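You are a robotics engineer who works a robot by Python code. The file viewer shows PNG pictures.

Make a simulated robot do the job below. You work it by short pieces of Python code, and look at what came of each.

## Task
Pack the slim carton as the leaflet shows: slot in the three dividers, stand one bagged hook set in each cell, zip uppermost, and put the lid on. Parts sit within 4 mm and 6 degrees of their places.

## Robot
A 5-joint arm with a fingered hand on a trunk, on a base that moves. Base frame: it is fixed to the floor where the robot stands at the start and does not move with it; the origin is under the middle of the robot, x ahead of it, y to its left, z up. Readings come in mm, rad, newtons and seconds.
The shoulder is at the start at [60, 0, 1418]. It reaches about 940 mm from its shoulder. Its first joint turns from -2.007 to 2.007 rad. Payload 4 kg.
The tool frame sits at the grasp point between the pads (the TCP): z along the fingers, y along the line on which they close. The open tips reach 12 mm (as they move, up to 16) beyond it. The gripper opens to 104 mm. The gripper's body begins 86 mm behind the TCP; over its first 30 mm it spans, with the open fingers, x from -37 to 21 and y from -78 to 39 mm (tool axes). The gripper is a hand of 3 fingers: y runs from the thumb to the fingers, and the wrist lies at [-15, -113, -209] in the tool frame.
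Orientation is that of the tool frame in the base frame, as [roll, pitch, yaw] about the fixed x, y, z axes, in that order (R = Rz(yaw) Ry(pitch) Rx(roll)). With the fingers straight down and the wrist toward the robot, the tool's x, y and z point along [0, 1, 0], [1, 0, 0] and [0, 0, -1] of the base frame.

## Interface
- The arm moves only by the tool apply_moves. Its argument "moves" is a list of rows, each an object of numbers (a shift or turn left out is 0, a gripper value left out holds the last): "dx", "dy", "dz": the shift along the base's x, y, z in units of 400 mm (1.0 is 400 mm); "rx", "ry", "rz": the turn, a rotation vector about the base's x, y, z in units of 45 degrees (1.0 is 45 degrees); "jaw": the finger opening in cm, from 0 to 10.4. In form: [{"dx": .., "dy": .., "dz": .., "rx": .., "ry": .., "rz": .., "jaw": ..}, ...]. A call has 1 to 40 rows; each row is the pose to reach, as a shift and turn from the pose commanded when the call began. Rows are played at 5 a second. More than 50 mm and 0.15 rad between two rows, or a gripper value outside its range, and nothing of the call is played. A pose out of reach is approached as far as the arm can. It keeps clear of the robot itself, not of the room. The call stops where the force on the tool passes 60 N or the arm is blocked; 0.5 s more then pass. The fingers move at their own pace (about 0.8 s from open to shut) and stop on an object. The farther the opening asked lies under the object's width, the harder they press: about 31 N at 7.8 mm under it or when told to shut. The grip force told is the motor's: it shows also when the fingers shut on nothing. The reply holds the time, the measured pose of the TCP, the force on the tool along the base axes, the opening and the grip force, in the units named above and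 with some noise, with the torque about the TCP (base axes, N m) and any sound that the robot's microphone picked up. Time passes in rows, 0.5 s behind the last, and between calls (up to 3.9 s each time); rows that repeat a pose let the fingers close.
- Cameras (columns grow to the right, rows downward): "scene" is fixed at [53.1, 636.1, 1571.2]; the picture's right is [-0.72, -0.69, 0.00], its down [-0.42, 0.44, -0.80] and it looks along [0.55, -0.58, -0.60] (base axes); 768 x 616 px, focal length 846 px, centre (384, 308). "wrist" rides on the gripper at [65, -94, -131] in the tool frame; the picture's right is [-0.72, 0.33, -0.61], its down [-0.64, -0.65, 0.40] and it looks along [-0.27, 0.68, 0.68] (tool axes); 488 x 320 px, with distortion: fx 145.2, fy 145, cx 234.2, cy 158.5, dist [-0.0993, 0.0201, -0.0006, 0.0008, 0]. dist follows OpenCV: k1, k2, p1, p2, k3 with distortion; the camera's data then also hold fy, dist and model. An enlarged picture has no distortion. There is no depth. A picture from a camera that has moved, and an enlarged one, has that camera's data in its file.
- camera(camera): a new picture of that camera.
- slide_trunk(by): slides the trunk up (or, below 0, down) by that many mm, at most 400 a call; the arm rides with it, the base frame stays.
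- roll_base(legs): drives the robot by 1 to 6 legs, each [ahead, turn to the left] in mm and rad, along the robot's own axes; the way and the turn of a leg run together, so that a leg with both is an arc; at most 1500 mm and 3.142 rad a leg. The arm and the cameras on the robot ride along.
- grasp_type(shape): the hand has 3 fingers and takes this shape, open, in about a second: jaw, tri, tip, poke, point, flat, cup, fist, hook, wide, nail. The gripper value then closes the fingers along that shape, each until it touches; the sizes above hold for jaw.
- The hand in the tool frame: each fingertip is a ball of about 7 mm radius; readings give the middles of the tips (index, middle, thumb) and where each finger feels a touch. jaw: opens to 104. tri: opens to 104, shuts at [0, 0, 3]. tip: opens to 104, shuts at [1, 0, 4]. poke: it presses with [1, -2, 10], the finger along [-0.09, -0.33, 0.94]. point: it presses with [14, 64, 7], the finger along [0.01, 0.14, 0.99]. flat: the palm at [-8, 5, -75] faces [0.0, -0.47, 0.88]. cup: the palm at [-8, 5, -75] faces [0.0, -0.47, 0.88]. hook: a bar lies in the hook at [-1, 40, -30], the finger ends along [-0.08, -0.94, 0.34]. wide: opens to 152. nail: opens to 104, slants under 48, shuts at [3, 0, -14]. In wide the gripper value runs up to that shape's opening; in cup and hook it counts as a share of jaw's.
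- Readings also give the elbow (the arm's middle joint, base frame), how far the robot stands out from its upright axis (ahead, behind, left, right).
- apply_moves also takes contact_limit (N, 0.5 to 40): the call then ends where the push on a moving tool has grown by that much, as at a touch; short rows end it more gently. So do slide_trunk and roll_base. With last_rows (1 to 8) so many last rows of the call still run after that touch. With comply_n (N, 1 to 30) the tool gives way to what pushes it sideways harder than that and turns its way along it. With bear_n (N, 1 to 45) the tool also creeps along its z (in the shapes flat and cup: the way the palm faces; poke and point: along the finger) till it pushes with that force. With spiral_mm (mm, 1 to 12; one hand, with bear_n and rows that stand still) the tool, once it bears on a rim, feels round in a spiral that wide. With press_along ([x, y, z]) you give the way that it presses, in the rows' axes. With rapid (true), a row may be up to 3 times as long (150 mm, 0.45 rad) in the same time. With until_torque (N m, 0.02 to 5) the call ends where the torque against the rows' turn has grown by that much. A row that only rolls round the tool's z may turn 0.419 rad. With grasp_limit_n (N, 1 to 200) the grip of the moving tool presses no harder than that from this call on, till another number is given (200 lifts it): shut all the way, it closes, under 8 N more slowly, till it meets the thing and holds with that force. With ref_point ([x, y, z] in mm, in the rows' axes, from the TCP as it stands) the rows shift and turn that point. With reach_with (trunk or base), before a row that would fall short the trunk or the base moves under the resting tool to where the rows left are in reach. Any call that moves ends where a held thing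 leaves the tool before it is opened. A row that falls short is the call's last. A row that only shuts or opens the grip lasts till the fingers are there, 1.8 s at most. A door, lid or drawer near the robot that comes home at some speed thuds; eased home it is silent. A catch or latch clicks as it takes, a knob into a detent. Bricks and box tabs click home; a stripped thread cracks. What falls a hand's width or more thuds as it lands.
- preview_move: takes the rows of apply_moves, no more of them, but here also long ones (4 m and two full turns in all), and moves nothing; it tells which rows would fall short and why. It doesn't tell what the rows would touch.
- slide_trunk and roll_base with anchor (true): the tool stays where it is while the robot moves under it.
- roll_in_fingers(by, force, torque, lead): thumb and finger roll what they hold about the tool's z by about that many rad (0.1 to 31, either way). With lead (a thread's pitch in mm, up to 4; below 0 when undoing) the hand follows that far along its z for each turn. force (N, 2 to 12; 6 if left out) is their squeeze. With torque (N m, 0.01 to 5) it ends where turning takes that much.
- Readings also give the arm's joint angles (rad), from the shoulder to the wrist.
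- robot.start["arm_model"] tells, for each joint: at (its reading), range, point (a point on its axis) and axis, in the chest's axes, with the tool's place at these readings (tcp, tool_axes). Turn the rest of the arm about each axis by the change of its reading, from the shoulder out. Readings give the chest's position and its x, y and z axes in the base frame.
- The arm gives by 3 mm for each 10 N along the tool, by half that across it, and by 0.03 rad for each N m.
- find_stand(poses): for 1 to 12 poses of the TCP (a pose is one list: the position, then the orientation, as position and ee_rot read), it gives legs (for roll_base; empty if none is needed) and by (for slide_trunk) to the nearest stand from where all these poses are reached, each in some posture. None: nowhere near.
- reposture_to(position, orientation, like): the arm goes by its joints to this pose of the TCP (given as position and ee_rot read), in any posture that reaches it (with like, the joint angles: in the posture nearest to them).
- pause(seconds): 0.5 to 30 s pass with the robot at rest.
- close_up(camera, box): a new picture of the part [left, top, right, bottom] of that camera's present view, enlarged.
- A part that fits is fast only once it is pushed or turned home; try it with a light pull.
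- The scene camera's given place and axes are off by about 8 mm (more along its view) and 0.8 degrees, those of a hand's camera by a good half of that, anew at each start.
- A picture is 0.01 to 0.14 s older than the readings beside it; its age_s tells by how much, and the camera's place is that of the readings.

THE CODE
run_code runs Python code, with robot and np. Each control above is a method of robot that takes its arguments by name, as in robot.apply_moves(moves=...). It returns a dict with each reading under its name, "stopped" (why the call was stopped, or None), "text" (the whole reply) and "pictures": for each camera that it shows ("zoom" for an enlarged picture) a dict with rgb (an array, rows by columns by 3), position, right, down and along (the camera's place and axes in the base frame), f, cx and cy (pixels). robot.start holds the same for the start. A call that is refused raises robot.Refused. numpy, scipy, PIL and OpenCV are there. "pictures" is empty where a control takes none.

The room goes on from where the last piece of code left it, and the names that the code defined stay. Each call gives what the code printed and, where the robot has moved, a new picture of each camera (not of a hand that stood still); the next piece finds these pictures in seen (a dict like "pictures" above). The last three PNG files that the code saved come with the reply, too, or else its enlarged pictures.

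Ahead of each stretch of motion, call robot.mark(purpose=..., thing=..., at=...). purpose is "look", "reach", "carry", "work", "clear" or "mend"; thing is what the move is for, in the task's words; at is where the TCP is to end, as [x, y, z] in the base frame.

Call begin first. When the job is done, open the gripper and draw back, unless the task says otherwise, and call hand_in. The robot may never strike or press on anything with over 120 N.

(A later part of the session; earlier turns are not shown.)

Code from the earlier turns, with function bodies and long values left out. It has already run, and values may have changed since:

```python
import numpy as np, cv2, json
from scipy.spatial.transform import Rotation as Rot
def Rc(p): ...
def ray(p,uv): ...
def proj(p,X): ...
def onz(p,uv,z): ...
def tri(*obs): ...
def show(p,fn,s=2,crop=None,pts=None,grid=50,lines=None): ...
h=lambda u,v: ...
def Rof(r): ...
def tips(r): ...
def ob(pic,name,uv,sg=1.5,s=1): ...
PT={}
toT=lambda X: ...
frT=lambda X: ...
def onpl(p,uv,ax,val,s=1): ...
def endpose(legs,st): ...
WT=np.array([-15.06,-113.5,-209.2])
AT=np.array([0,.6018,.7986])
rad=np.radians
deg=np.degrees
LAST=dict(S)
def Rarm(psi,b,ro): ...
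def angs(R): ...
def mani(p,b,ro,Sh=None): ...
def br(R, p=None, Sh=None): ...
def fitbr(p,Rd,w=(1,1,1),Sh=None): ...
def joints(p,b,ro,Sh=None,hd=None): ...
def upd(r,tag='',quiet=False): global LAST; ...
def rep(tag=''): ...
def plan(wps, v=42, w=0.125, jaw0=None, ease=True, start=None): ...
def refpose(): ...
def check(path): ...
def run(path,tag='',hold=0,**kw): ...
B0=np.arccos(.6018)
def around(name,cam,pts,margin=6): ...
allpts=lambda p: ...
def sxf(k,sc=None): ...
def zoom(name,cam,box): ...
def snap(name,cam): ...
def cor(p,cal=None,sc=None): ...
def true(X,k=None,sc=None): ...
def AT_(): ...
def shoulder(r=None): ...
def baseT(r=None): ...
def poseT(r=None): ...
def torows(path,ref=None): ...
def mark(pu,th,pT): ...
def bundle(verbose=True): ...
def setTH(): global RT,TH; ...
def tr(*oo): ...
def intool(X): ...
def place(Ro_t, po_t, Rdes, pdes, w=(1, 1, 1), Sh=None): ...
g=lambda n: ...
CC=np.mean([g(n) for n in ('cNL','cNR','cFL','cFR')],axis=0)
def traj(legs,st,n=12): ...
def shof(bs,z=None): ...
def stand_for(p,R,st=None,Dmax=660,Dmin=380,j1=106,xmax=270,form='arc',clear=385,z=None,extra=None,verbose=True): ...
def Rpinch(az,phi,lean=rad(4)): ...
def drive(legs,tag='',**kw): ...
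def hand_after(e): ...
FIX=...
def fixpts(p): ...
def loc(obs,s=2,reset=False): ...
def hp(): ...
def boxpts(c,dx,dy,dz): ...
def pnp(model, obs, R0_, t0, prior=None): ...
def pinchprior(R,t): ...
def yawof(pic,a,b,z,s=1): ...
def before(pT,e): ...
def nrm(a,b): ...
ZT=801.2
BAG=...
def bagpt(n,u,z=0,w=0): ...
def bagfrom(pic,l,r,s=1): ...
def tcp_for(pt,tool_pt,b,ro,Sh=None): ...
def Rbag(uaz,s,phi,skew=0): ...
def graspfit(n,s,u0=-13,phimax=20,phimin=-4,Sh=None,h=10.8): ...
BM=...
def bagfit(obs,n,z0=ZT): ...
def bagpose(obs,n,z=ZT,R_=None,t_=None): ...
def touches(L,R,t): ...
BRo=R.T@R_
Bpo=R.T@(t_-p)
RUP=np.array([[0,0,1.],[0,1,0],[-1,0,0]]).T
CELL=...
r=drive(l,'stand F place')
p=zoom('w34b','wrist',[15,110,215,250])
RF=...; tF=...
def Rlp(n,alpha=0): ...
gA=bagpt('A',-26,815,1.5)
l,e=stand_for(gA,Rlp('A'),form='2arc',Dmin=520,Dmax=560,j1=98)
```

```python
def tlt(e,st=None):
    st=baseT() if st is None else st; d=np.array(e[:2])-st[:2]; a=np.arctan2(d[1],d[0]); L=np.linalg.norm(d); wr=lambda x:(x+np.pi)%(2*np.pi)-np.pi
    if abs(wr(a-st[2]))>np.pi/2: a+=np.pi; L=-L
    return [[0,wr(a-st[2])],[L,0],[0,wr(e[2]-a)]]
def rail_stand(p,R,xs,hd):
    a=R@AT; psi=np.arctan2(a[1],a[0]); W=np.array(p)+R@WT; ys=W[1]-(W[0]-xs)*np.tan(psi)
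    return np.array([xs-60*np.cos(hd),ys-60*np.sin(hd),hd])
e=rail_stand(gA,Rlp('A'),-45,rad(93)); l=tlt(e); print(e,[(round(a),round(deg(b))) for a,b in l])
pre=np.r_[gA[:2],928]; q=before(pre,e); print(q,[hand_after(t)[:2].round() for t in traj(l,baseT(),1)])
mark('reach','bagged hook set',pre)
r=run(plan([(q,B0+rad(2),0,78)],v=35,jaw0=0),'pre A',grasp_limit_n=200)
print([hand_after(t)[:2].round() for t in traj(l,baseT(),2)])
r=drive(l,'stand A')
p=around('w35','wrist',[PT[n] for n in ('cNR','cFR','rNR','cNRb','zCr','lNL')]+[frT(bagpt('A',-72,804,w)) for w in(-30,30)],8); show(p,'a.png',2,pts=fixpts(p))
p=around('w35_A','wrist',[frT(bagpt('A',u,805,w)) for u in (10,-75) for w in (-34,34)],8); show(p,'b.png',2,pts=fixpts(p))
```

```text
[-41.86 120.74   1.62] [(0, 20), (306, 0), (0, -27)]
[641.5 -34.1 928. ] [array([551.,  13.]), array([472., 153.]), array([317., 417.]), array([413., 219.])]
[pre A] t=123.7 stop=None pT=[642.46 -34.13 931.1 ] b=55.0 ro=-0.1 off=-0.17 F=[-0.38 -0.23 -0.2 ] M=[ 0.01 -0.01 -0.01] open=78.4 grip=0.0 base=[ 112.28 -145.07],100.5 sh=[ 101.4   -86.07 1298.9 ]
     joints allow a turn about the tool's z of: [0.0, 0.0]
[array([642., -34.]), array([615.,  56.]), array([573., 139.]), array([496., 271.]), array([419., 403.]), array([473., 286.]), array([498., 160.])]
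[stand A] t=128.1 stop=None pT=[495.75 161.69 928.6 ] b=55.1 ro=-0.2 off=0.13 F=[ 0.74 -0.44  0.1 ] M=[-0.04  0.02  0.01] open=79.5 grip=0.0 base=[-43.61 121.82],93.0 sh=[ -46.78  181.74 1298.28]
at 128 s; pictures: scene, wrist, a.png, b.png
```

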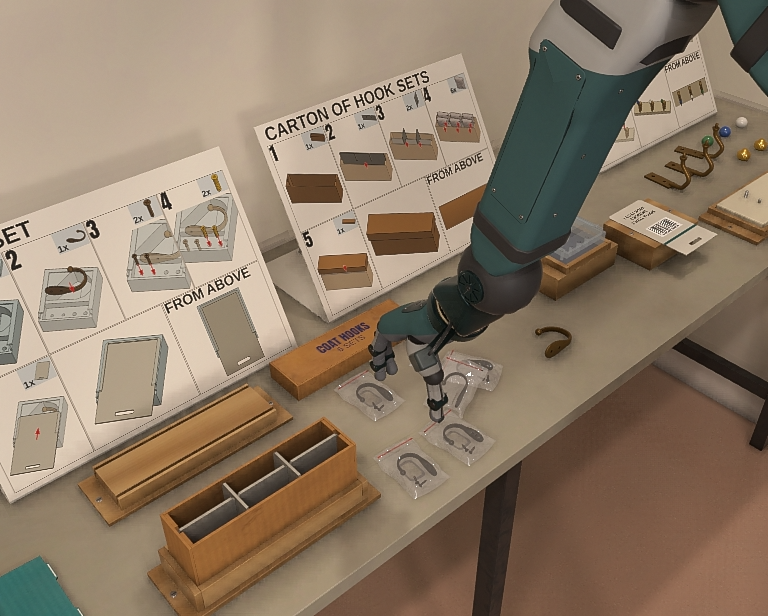

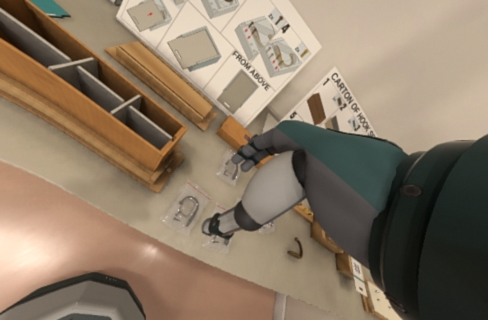

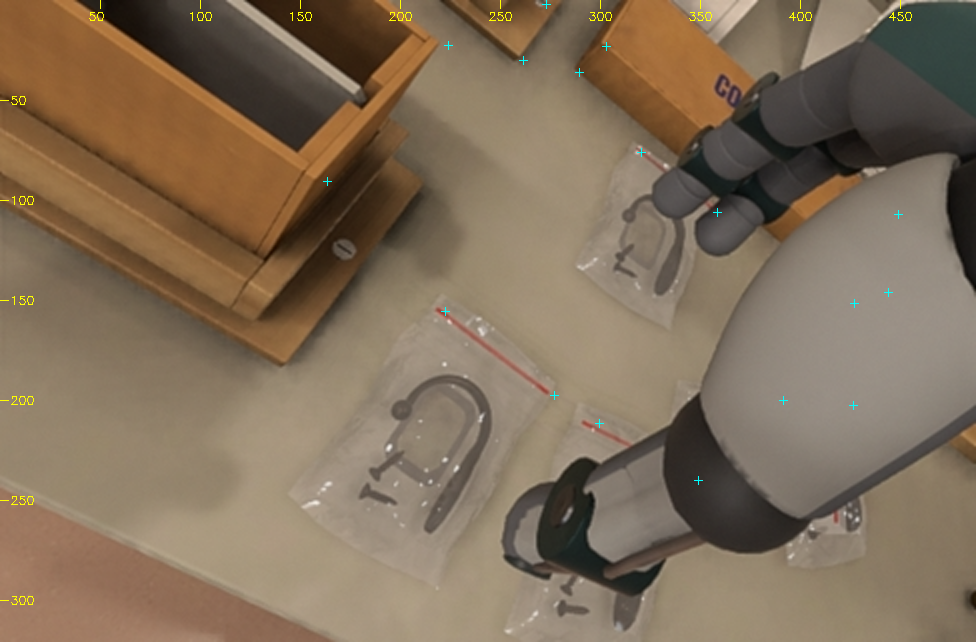

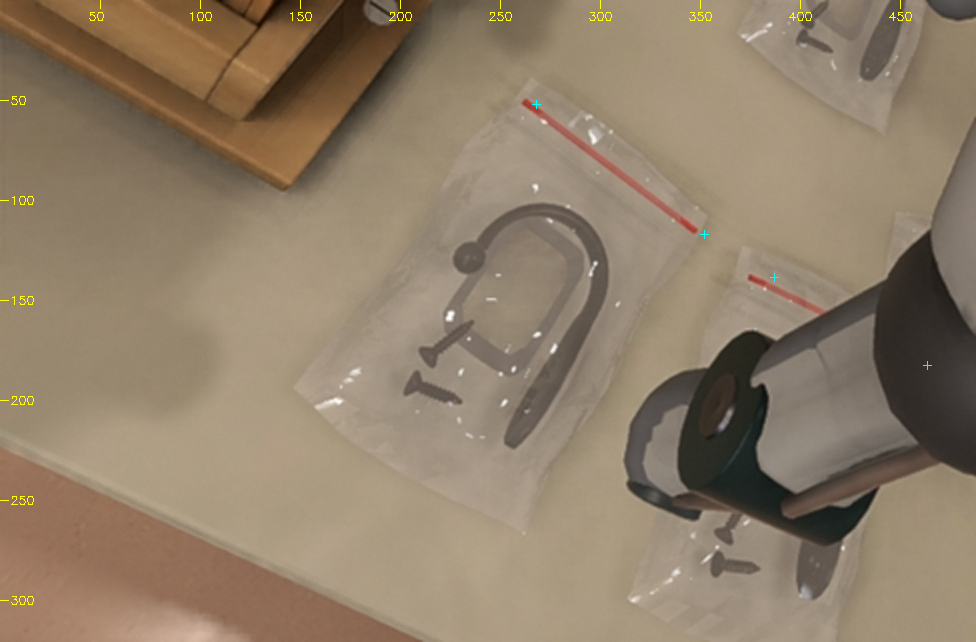

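```python
for n in ('zBl','zBr'): FIX.remove(n)
loc({'w35':dict(cNR=(304,176),cFR=(438,39),rNR=(516,57),cNRb=(260,258),zCl=(635,149),lNLb=(575,69)),'w35_A':dict(zAl=(524,101),zAr=(696,231))})
BAG['A']=bagfit({'w35_A':(2,dict(zl=(524,101),zr=(696,231),ball=(470,257),bl=(292,390),br=(525,534)))},'A')
TH_=np.array([0.3,-47,3.2]); bA=B0+rad(2)
q=tcp_for(bagpt('A',-67,ZT+9),TH_,bA,0); print(q,deg(mani(q,bA,0)[1]))
mark('reach','bagged hook set',q)
r=run(plan([(q+[0,0,22],bA,0,78)],v=30),'above A')
r=run(plan([(q,bA,0,78)],v=3,ease=False),'press A',contact_limit=3); print(r['fingertips'],toT(true(tips(LAST))))
def bagbox(n,z1=830): return [frT(bagpt(n,u,z,w)) for u in (25,-80) for w in (-34,34) for z in (802,z1)]
p=around('w36','wrist',bagbox('A'),4); show(p,'a.png',2)
p=around('s36','scene',bagbox('A'),10); show(p,'b.png',1)
```

```text
loc cost 8.3 tcp moved by [ 1.83 -3.3   0.  ] dyaw 0.03 +- 0.21 [('cNR', [1.7, 0.1]), ('cFR', [-0.7, 0.2]), ('rNR', [0.5, -0.2]), ('cNRb', [0.6, -0.4]), ('zCl', [0.4, -0.2]), ('lNLb', [-0.9, -0.2]), ('zAl', [-0.6, 0.1]), ('zAr', [-0.9, 0.2])]
bag A [523.14 155.08] -3.4 res [-0.3  0.3  0.2 -0.  -0.2  0.7 -0.3 -0.8  0.5 -0.1]
[503.21 155.46 811.76] -3.944108599564558
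[above A] t=129.6 stop=None pT=[502.45 155.4  835.  ] b=55.0 ro=0.3 off=0.16 F=[ 0.71 -0.14  0.6 ] M=[0.01 0.04 0.02] open=79.8 grip=0.2 base=[-41.72 117.75],93.1 sh=[ -44.93  177.66 1298.31]
     joints allow a turn about the tool's z of: [0.0, 0.0]
[press A] t=131.9 stop=stopped in row 8: the force on the tool changed by as much as was asked; the commanded pose now lies on the row's line, as far along as the tool got pT=[503.71 156.01 812.9 ] b=55.2 ro=0.1 off=-0.08 F=[-0.47  0.76  0.1 ] M=[ 0.01  0.   -0.03] open=79.8 grip=0.0 base=[-41.83 117.84],93.1 sh=[ -45.04  177.75 1298.3 ]
     touch: [-, [-7.3, 47.2, 12.0], -] | joints allow a turn about the tool's z of: [0.0, 0.0] | stopped in row 8: the force on the tool changed by as much as was asked; the commanded pose now lies on the row's line, as far along as the tool got
[[6.8, 46.5, 3.8], [-10.9, 46.6, 4.0], [-0.3, -46.8, 2.5]] [[550.39 159.6  807.36]
 [549.26 141.94 807.15]
 [456.94 158.95 812.16]]
at 132 s; pictures: scene, wrist, a.png, b.png
```

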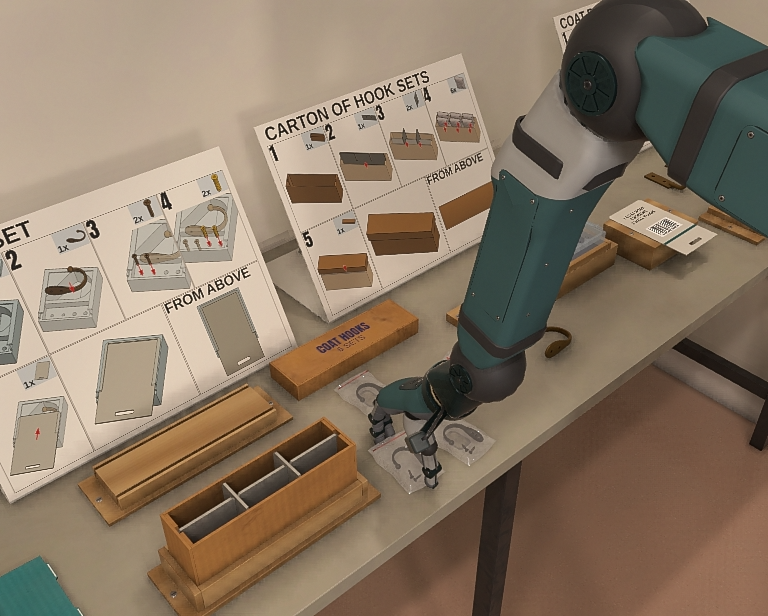

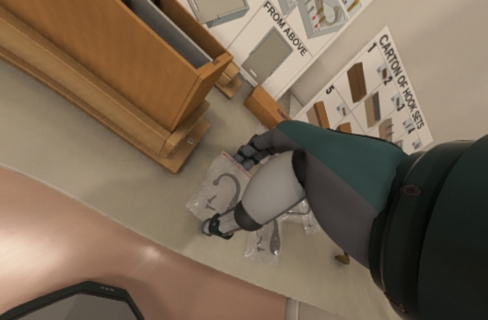

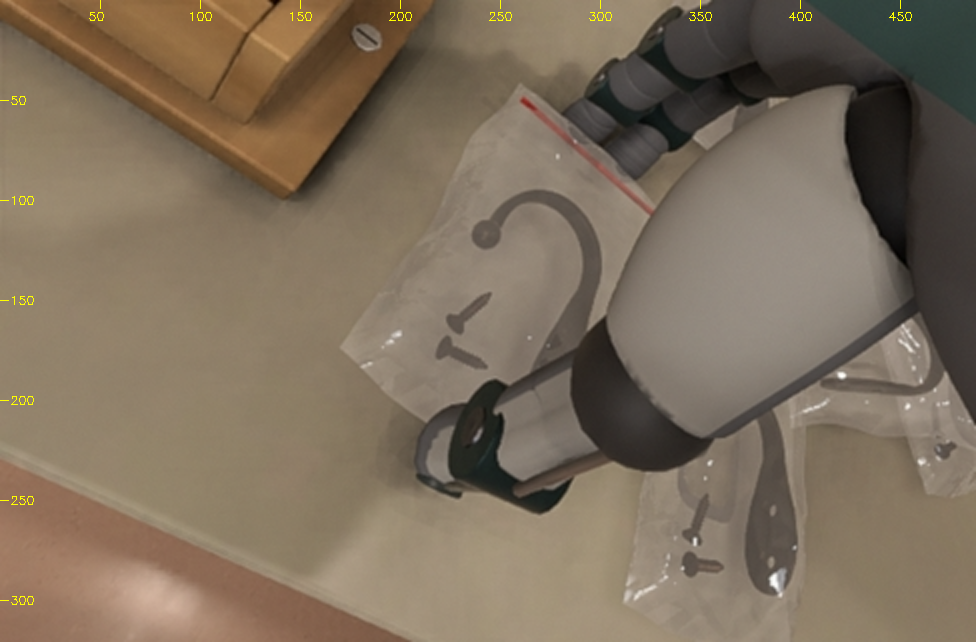

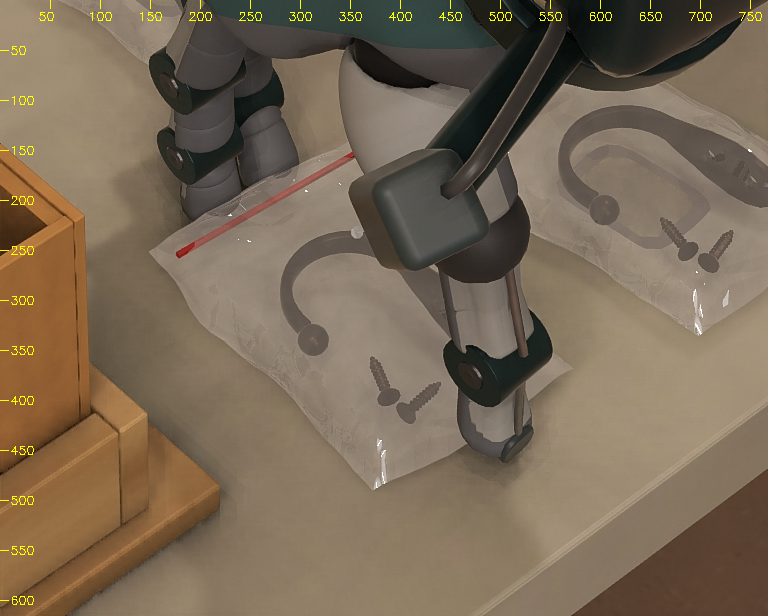

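```python
def sayb(R,t):
    print('  zip point',t,'theta',round(deg(np.arcsin(R[2,0])),1),'u az',round(deg(np.arctan2(R[1,0],R[0,0])),1),'side tilt',round(deg(np.arcsin(R[2,1])),1),'top seam',t+R@[9,0,3.4],'foot seam',t+R@[-72,0,3.4])
    print('  tips in bag axes',((toT(true(tips(LAST)))-t)@R).round(1).tolist())
R_,t_=bagpose({'w36':(2,dict(zl=(522,99),ball=(486,234),bl=(338,347))),'s36':(1,dict(zl=(177,255),ball=(313,339),bl=(373,491),br=(574,368)))},'A'); sayb(R_,t_)
print('tl',(tr(('s36',(148,251),1),('w36',(520,84),2))[0]-t_)@R_)
```

```text
pnp cost 6.4 t [534.99 154.48 802.92] +- [0.43 0.4  0.63] rot [ 1.41 -3.83  1.11] +- [0.71 0.66 0.34] [('zl', [-0.7, -0.1]), ('ball', [0.5, -0.1])]
  zip point [534.99 154.48 802.92] theta 3.8 u az -2.3 side tilt 1.6 top seam [543.73 154.03 806.9 ] foot seam [462.97 157.27 801.6 ]
  tips in bag axes [[15.4, 5.8, 3.3], [15.0, -11.9, 3.6], [-77.4, 1.7, 14.3]]
tl [10.66 26.6   3.37]
at 132 s; pictures: none, as the robot has not moved
```

```python
tp=true(tips(LAST))
p=around('s37','scene',[tp[2]],28); show(p,'b.png',1,pts=proj(cor(p),np.vstack([tp,frT(t_+R_@[-72,0,3.4])])))
p=around('w37','wrist',[tp[2]],22); show(p,'a.png',2,pts=proj(cor(p),np.vstack([tp,frT(t_+R_@[-72,0,3.4])])))
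p=around('w37b','wrist',[tp[0],tp[1]],22); show(p,'c.png',2,pts=proj(cor(p),np.vstack([tp,frT(t_+R_@[9,0,3.4])])))
```

```text
at 132 s; pictures: b.png, a.png, c.png
```

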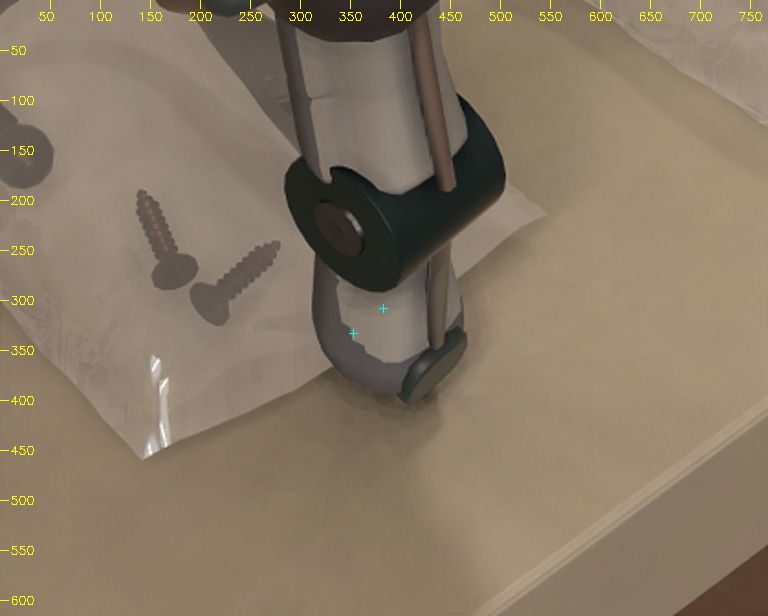

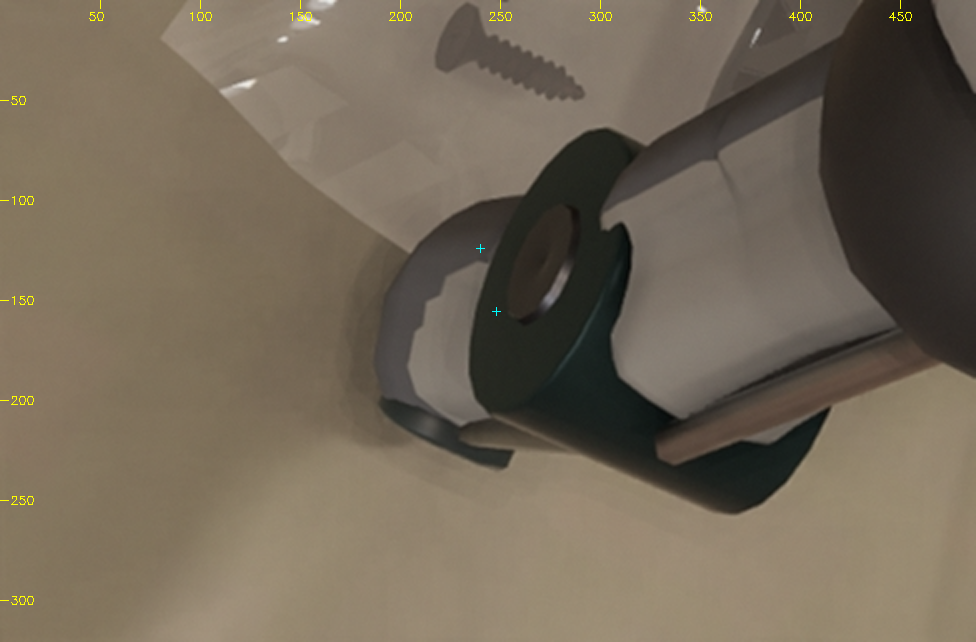

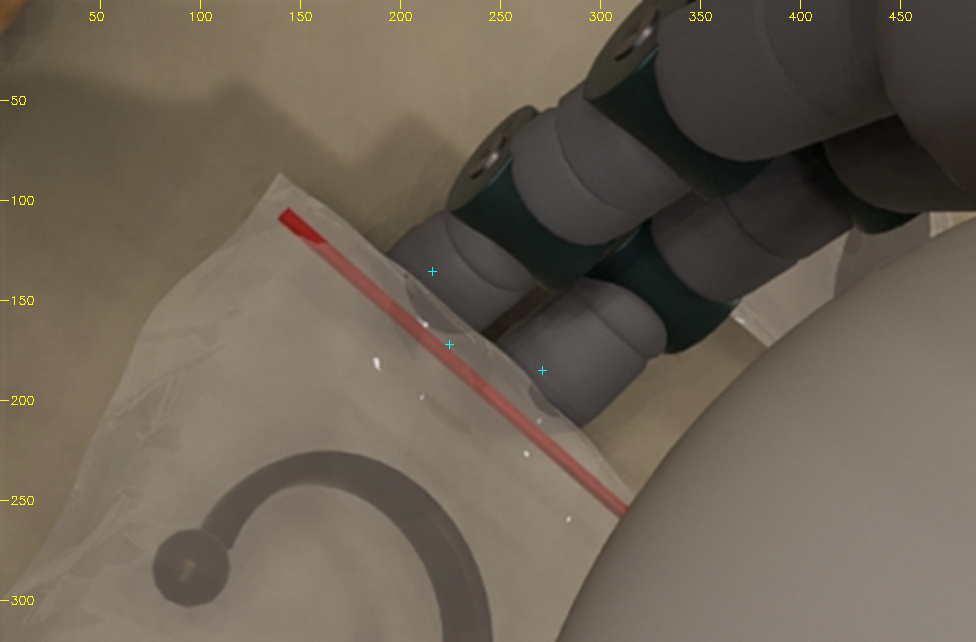

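```python
p,R=refpose(); b,ro,_=br(R,p); TH_=np.array(LAST['fingertips'][2]); piv=p+R@TH_; print(piv)
path=[(p,R,62.,b,ro)]*3
for bb in np.linspace(b,b-rad(30),9)[1:]:
    q=tcp_for(piv,TH_,bb,ro); path.append((q,mani(q,bb,ro)[0],62.,bb,ro))
mark('work','bagged hook set',path[-1][0])
r=run(path,'tip 30',grasp_limit_n=3,contact_limit=12); print(r['fingertips'],toT(true(tips(LAST))))
p=around('w38','wrist',bagbox('A',860),4); show(p,'a.png',2)
p=around('s38','scene',bagbox('A',860),10); show(p,'b.png',1)
```

```text
[456.94 158.94 812.16]
[tip 30] t=134.6 stop=None pT=[497.13 156.65 836.2 ] b=25.0 ro=0.1 off=-0.11 F=[0.06 0.51 1.1 ] M=[-0.    0.02  0.01] open=59.5 grip=1.1 base=[-41.73 117.85],93.1 sh=[ -44.94  177.76 1298.3 ]
     touch: [[7.0, 37.3, -10.0], -, [-0.6, -31.5, 6.4]] | joints allow a turn about the tool's z of: [0.0, 0.0]
[[6.6, 37.5, 4.2], [-11.2, 35.7, 4.5], [-0.1, -38.3, 3.1]] [[532.58 160.85 850.09]
 [529.92 143.19 848.98]
 [464.83 158.75 815.49]]
at 135 s; pictures: scene, wrist, a.png, b.png
```

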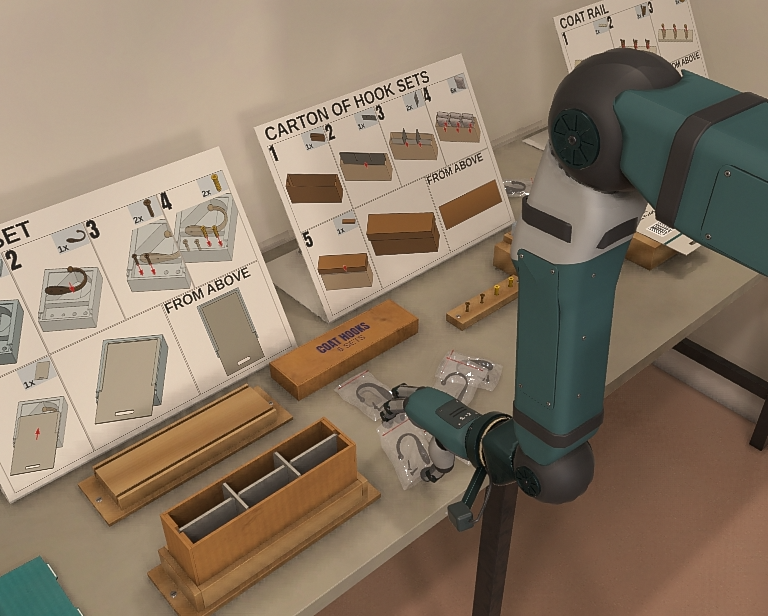

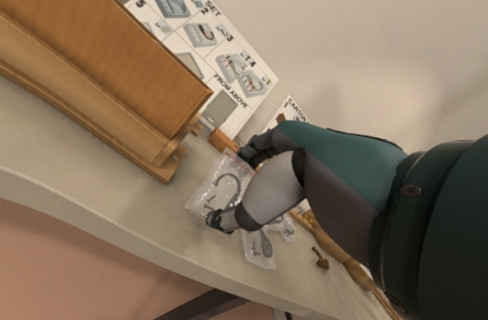

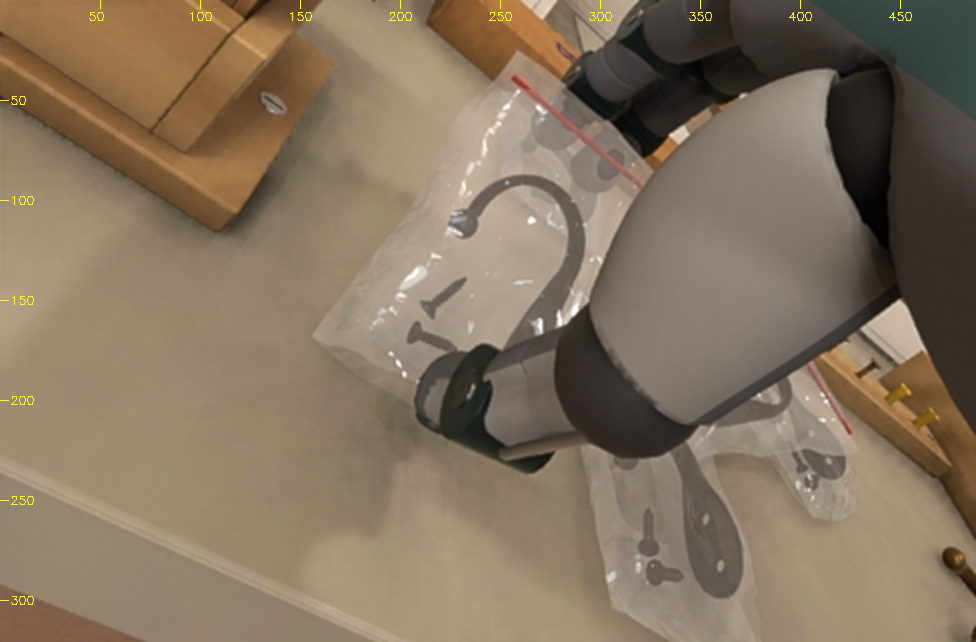

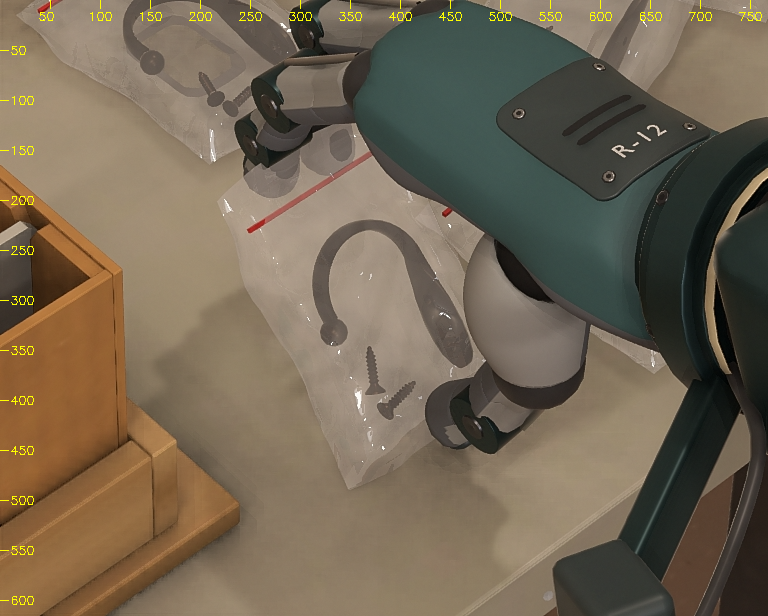

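```python
BM['tl']=(10.6,26.6,3.4)
R_,t_=bagpose({'w38':(2,dict(zl=(512,77),ball=(462,223),bl=(311,336),tl=(518,51))),'s38':(1,dict(zl=(249,231),ball=(334,332),bl=(349,489),tl=(217,200)))},'A',R_=Rot.from_euler('ZY',[rad(-2),rad(-45)]).as_matrix(),t_=[520,156,853]); sayb(R_,t_)
p,R=poseT()
for k,tc in zip(('idx','mid','thb'),LAST['touch']):
    if tc is not None and len(tc)==3: print(k,(p+R@np.array(tc)-t_)@R_,p+R@np.array(tc))
print(LAST['touch'])
```

```text
pnp cost 16.0 t [523.9  157.16 852.57] +- [0.82 0.42 0.67] rot [ 0.08 -5.5   3.99] +- [1.42 0.71 1.73] [('ball', [0.0, 0.6]), ('bl', [-0.7, 0.0]), ('ball', [0.6, -0.3]), ('tl', [-0.6, -1.4])]
  zip point [523.9  157.16 852.57] theta 50.5 u az 1.9 side tilt 0.1 top seam [526.99 157.26 861.67] foot seam [475.5  155.55 799.17]
  tips in bag axes [[3.7, 3.4, -8.4], [0.8, -14.2, -6.5], [-66.1, 3.6, 21.9]]
idx [8.99 4.5  4.76] [525.78 161.72 862.54]
thb [-61.17   2.32  16.34] [472.33 157.74 815.76]
[[7.0, 37.3, -10.0], None, [-0.6, -31.5, 6.4]]
at 135 s; pictures: none, as the robot has not moved
```

```python
def IDX(o): return np.array([0,o/2+7.,4.2])
def THU(o): return np.array([0,-o/2-8.,3.0])
def standup(foot,az,th0,b0,o0,d0=12.5,n=12,th1=85,b1=53,u1=-11,o1=22,verbose=True):
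    # fingers carry the zip end along its arc; the thumb stays just off the top face
    e=np.array([np.cos(az),np.sin(az),0]); Z=np.array([0,0,1.]); out=[]
    for s in np.linspace(0,1,n+1)[1:]:
        sb=min(1,s*1.15); th=rad(th0+(th1-th0)*s); b=rad(b0+(b1-b0)*sb); u=np.cos(th)*e+np.sin(th)*Z; nn=-np.sin(th)*e+np.cos(th)*Z
        o=o0+(o1-o0)*np.clip((s-.08)/.92,0,1)
        gam=(np.pi/2-th)+(B0-b)-rad(28+8*s); d=d0+(9-u1-d0)*s**1.5
        g_=max(gam,0); cu=9-d*np.cos(g_)+7*np.sin(g_); cz=min(3.4-d*np.sin(g_)-7*np.cos(g_),-4.5)
        c=foot+(cu+72)*u+(cz-3.4)*nn
        q=tcp_for(c,IDX(o),b,0); R=mani(q,b,0)[0]; t=q+R@THU(o)-foot
        if verbose: print(round(deg(th)),round(deg(b)),round(o),'gam',round(deg(gam)),'idx',round(cu,1),round(cz,1),'thumb u,z',round(t@u-72,1),round(t@nn+3.4,1),q)
        out.append((q,R,float(o),b,0.))
    return out
foot=np.array([475.0,157.2,801.2]); print(hp())
path=standup(foot,rad(-2),49,25,60)
```

```text
[497.13 156.65 836.2 ]
52 28 60 gam 35 idx 2.5 -9.6 thumb u,z -63.8 25.1 [495.98 157.53 839.97]
55 30 56 gam 28 idx 0.9 -8.9 thumb u,z -58.8 30.3 [492.82 157.62 844.14]
58 33 53 gam 22 idx -0.8 -8.1 thumb u,z -53.6 34.7 [489.6  157.7  847.96]
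61 36 50 gam 16 idx -2.5 -7.1 thumb u,z -48.3 38.4 [486.31 157.78 851.44]
64 38 46 gam 9 idx -4.2 -5.8 thumb u,z -43.0 41.3 [482.93 157.87 854.58]
67 41 43 gam 3 idx -5.8 -4.5 thumb u,z -37.8 43.4 [479.61 157.94 857.34]
70 44 39 gam -3 idx -6.8 -4.5 thumb u,z -32.2 43.4 [477.82 157.96 859.61]
73 46 36 gam -10 idx -7.6 -4.5 thumb u,z -26.7 42.5 [476.23 157.96 861.83]
76 49 32 gam -16 idx -8.4 -4.5 thumb u,z -21.7 40.9 [474.71 157.96 863.66]
79 52 29 gam -22 idx -9.2 -4.5 thumb u,z -17.3 38.6 [473.25 157.96 865.1 ]
82 53 25 gam -27 idx -10.1 -4.5 thumb u,z -14.5 35.7 [471.75 157.96 865.62]
85 53 22 gam -31 idx -11.0 -4.5 thumb u,z -13.0 32.4 [470.22 157.96 865.48]
at 135 s; pictures: none, as the robot has not moved
```

```python
q,R,o,b,_=path[-1]
path2=path+[(q+[2,0,0],R,0.,b,0.),(q+[2,0,0],R,0.,b,0.)]
mark('work','bagged hook set',q)
r=run(path2,'stand up A',grasp_limit_n=6); print(r['fingertips'],toT(true(tips(LAST))))
def upbox(c,z0=800,z1=890): return [frT([c[0]+i*22,c[1]+j*36,z]) for i in(-1,1) for j in (-1,1) for z in (z0,z1)]
p=around('w39','wrist',upbox(foot),4); show(p,'a.png',2)
p=around('s39','scene',upbox(foot),10); show(p,'b.png',1)
```

```text
[stand up A] t=137.9 stop=None pT=[471.61 158.07 866.2 ] b=53.3 ro=-0.2 off=0.01 F=[-0.53  0.36  0.5 ] M=[ 0.03  0.01 -0.01] open=16.1 grip=1.4 base=[-41.83 117.84],93.1 sh=[ -45.04  177.75 1298.3 ]
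     touch: [[5.7, 7.1, 4.2], -, [-0.1, -12.5, 4.2]] | joints allow a turn about the tool's z of: [0.0, 0.0]
[[6.3, 14.2, 3.5], [-11.0, 13.3, 3.9], [-0.3, -19.1, 2.8]] [[486.17 163.44 862.62]
 [484.16 146.24 862.26]
 [452.52 158.99 863.49]]
at 138 s; pictures: scene, wrist, a.png, b.png
```

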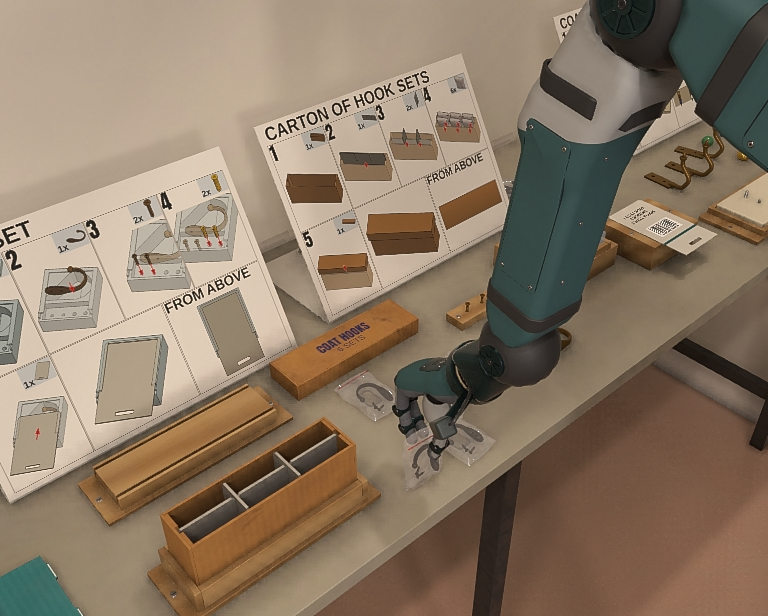

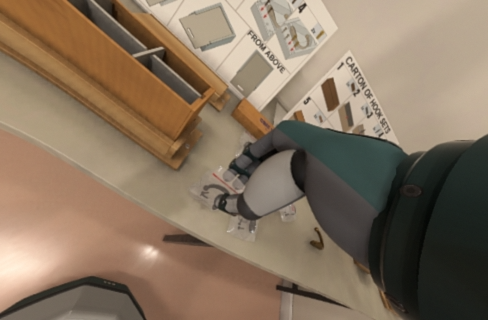

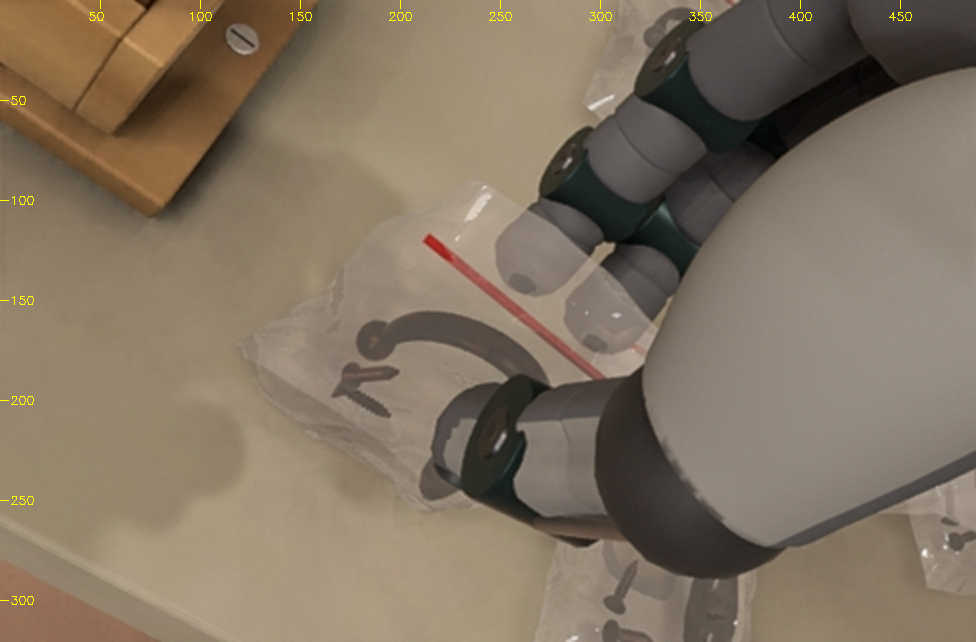

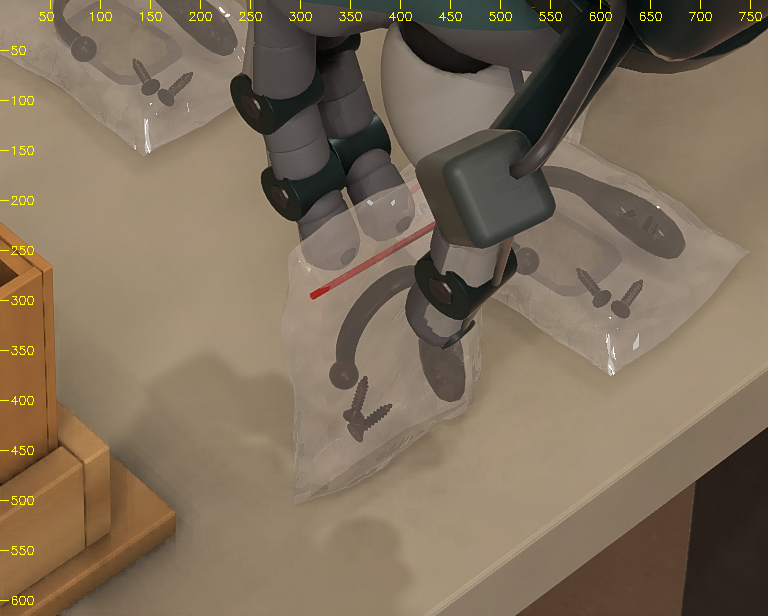

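```python
p,R=refpose(); b,ro,_=br(R,p)
tgt=np.array([497,160,905.])
mark('carry','bagged hook set',tgt)
r=run([(p,R,0.,b,ro)]*2+plan([(p+[2,0,14],b,ro,0),(tgt,B0,0,0)],v=10),'lift A',grasp_limit_n=10); print(r['fingertips'])
c=hp()
p=around('w40','wrist',upbox(c,c[2]-70,c[2]+22),4); show(p,'a.png',2)
p=around('s40','scene',upbox(c,c[2]-70,c[2]+22),10); show(p,'b.png',1)
```

```text
[lift A] t=140.0 stop=None pT=[497.23 158.97 904.7 ] b=52.8 ro=-0.1 off=-0.01 F=[-0.09 -0.11 -0.4 ] M=[ 0.02 -0.02 -0.02] open=14.2 grip=9.8 base=[-41.72 117.75],93.1 sh=[ -44.93  177.66 1298.31]
     touch: [[6.4, 7.5, 3.7], [-10.3, 8.0, 4.0], [-0.2, -11.2, 2.5]] | joints allow a turn about the tool's z of: [0.0, 0.0]
[[5.6, 14.0, 3.5], [-10.8, 13.3, 3.9], [0.1, -15.6, 1.9]]
at 140 s; pictures: scene, wrist, a.png, b.png
```

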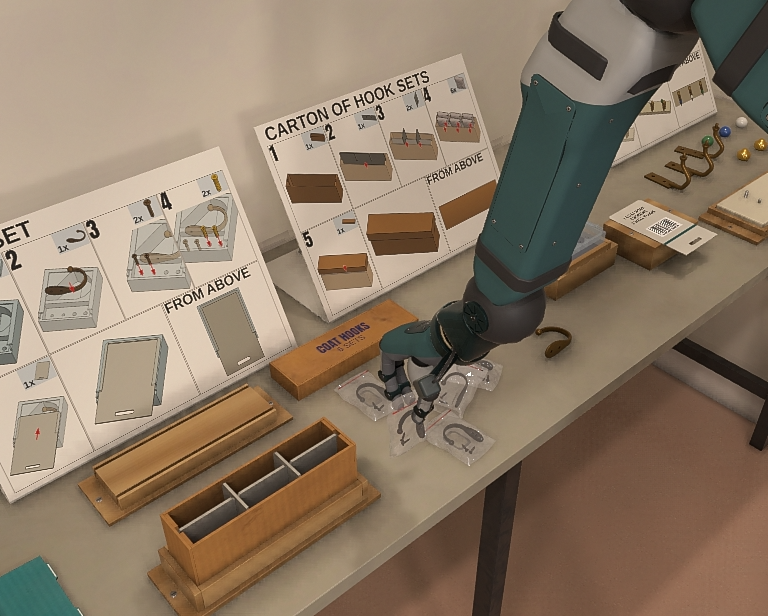

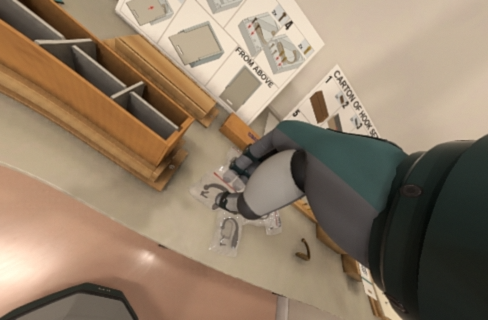

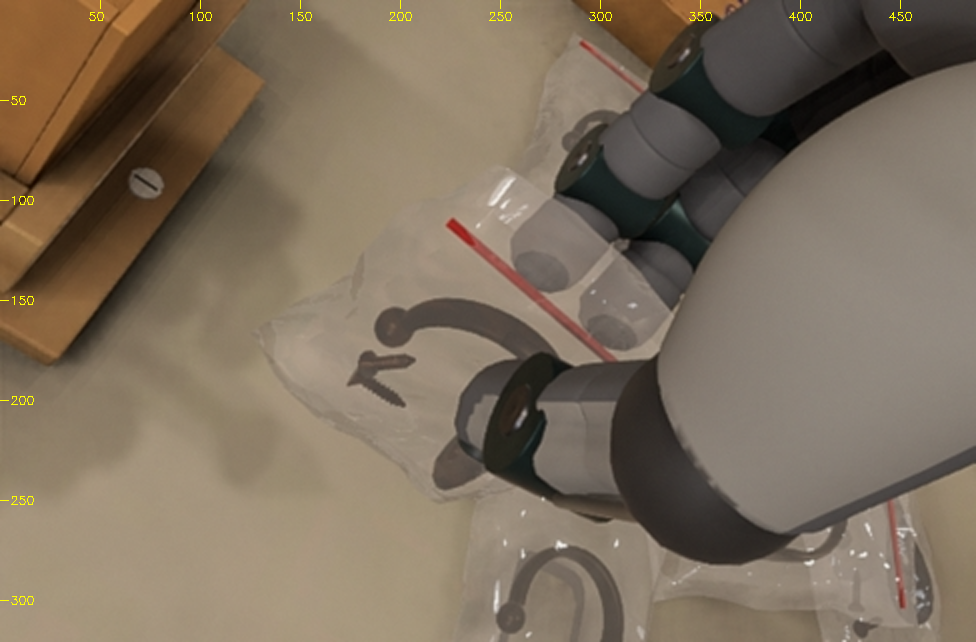

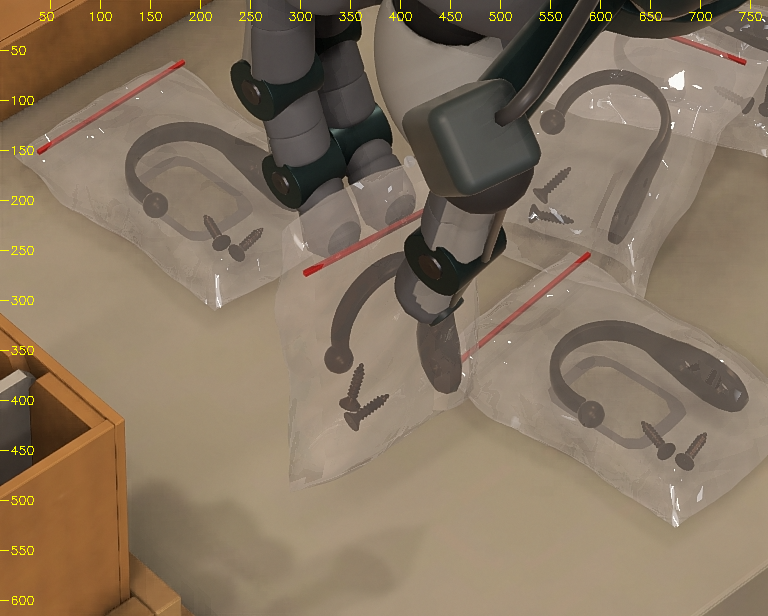

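```python
c,a=BAG['A']; Rb=Rot.from_euler('z',rad(a)).as_matrix()
for k,sv,wv in [('zl',(89,266),(524,101)),('zr',(330,128),(696,231)),('ball',(265,368),(470,257)),('bl',(345,555),(292,390)),('br',(602,398),(525,534)),('tl',(54,264),(529,78)),('h1',(364,438),(431,356)),('t1',(343,390),(473,321)),('h2',(386,457),(413,385)),('t2',(430,419),(462,402))]:
    X,e=tr(('s0_bagA',sv,1),('w35_A',wv,2)); v=(X-np.r_[c,ZT])@Rb; print(k,v,e,np.array(BM.get(k,(0,0,0))))
    if k in('h1','t1','h2','t2'): BM[k]=tuple(v)
def heldbag(obs):
    global BRo,Bpo
    R_,t_=pnp(BM,obs,RUP,hp()+[8,0,8]); p,R=refpose(); BRo=R.T@R_; Bpo=R.T@(t_-p)
    print('  tips in bag axes',((toT(true(tips(LAST)))-t_)@R_).round(1).tolist()); return R_,t_
R_,t_=heldbag({'w40':(2,dict(zl=(449,221),ball=(394,326),bl=(251,334),t1=(415,360),t2=(405,406))),'s40':(1,dict(zl=(304,273),ball=(339,359),bl=(289,488),h1=(350,403),t1=(360,364),t2=(388,396)))})
```

```text
zl [ 1.92 26.43  8.78] [0.0, 0.0] [ 0.  27.  12.2]
zr [  1.69 -28.22   8.25] [0.1, 0.1] [  0.  -27.   12.2]
ball [-33.42  15.42   5.95] [0.1, 0.1] [-34.84  15.6    8.5 ]
bl [-72.    29.43   3.54] [0.2, 0.2] [-71.76  29.81   3.4 ]
br [-72.08 -28.3    2.26] [0.4, 0.4] [-72.23 -28.6    3.4 ]
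tl [ 9.9  28.02  3.55] [0.0, 0.0] [10.6 26.6  3.4]
h1 [-53.23   9.55   1.69] [0.2, 0.2] [0 0 0]
t1 [-43.17   6.07   2.49] [0.0, 0.0] [0 0 0]
h2 [-59.76   9.81   2.95] [0.5, 0.5] [0 0 0]
t2 [-57.71  -1.39   2.84] [0.2, 0.2] [0 0 0]
pnp cost 33.8 t [507.03 155.18 905.05] +- [0.61 0.39 0.73] rot [ 0.93  6.68 -7.62] +- [0.25 0.34 0.6 ] [('ball', [-0.4, 1.3]), ('t1', [0.8, -0.3]), ('t2', [-0.1, 0.5]), ('zl', [-0.7, -0.1]), ('ball', [0.2, 0.7]), ('bl', [-0.5, 1.3]), ('h1', [-0.4, -1.5]), ('t1', [-0.0, -0.9])]
  tips in bag axes [[-3.5, 9.0, -3.8], [-3.7, -7.4, -4.3], [-5.3, 1.4, 25.3]]
at 140 s; pictures: none, as the robot has not moved
```

```python
for k,wv in dict(h1=(431,356),t1=(473,321),h2=(413,385),t2=(462,402)).items(): BM[k]=tuple((onpl('w35_A',wv,2,ZT+5.5,2)-np.r_[BAG['A'][0],ZT])@Rb)
R_,t_=heldbag({'w40':(2,dict(zl=(449,221),ball=(394,326),bl=(251,334),t1=(415,360),t2=(405,406))),'s40':(1,dict(zl=(304,273),ball=(339,359),bl=(289,488),h1=(350,403),t1=(360,364),t2=(388,396)))})
CELL={(i,j):np.array([CC[0]+dx,y]) for i,dx in (('n',-13.5),('f',13.5)) for j,y in (('R',277.4),('M',345.0),('L',411.1))}
FOOT=np.array([-73,0,10.])      # foot of the bag's middle plane, in its own axes
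def bagplace(cell,zfoot,w=(1,1,.4),Sh=None): return place(BRo,Bpo+BRo@FOOT,RUP,np.r_[CELL[cell],zfoot],w,Sh)
def straight_stand(cell):
    Rq=RUP@BRo.T; pq=np.r_[CELL[cell],880]-Rq@(Bpo+BRo@FOOT); a=Rq@AT; psi=np.arctan2(a[1],a[0]); W=pq+Rq@WT; b=baseT(); Sh=shoulder()
    n=np.array([-np.sin(psi),np.cos(psi)]); L=((W-Sh)[:2]@n)/(np.array([np.cos(b[2]),np.sin(b[2])])@n); print('az',round(deg(psi),1),'roll',round(L)); return [[L,0]]
cell=('f','R'); l=straight_stand(cell); e=endpose(l,baseT())
tq,b,ro,er=bagplace(cell,905,Sh=shof(e)); print(tq,deg([b,ro]),er)
mark('carry','bagged hook set',tq)
q=before(tq+[0,0,6],e)
r=run(plan([(hp()+[4,3,55],None,None,0),(np.r_[q[0]-12,q[1]-30,q[2]+2],b,ro,0),(q,b,ro,0)],v=28),'raise A')
r=drive(l,'stand A place')
def lookcell(tag,cell):
    c=CELL[cell]
    p=around('w'+tag,'wrist',[PT[n] for n in ('cNR','cFR','cFL','cNL','rNR','scrRL')],4); show(p,'a.png',2,pts=fixpts(p))
    p=around('w'+tag+'h','wrist',upbox(c,890,hp()[2]+22),3); show(p,'b.png',2,pts=fixpts(p))
    p=around('s'+tag,'scene',upbox(c,890,hp()[2]+22),8); show(p,'c.png',1,pts=fixpts(p))
for n in ('zAl','zAr'): FIX.remove(n)
lookcell('41',cell)
```

```text
pnp cost 9.8 t [508.68 156.74 906.66] +- [0.53 0.36 0.62] rot [ 0.09  5.89 -2.04] +- [0.23 0.3  0.57] [('ball', [0.3, 0.5]), ('bl', [-0.2, 0.7])]
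  tips in bag axes [[-5.1, 7.1, -3.2], [-5.6, -9.3, -2.1], [-6.7, 2.3, 26.6]]
az -1.3 roll 100
[538.1  279.22 974.86] [46.91  0.16] [ 0. -0.  0.]
[raise A] t=141.7 stop=None pT=[545.19 178.95 982.4 ] b=46.8 ro=0.3 off=0.00 F=[-1.24  0.4   0.3 ] M=[-0.03  0.02  0.  ] open=15.1 grip=10.0 base=[-41.73 117.85],93.1 sh=[ -44.94  177.76 1298.3 ]
     touch: [[6.2, 7.9, 2.6], [-10.5, 8.2, 4.1], [0.0, -11.0, 2.4]] | joints allow a turn about the tool's z of: [0.0, 0.0]
[stand A place] t=143.2 stop=None pT=[540.66 279.53 982.1 ] b=46.8 ro=0.2 off=-0.01 F=[-0.08 -0.21 -0.4 ] M=[-0.03 -0.   -0.02] open=14.7 grip=9.9 base=[-48.27 218.46],93.0 sh=[ -51.46  278.37 1299.44]
     touch: [[5.5, 7.0, 2.8], [-11.2, 7.1, 2.8], [-0.6, -11.4, 2.6]]
at 143 s; pictures: scene, wrist, a.png, b.png, c.png
```

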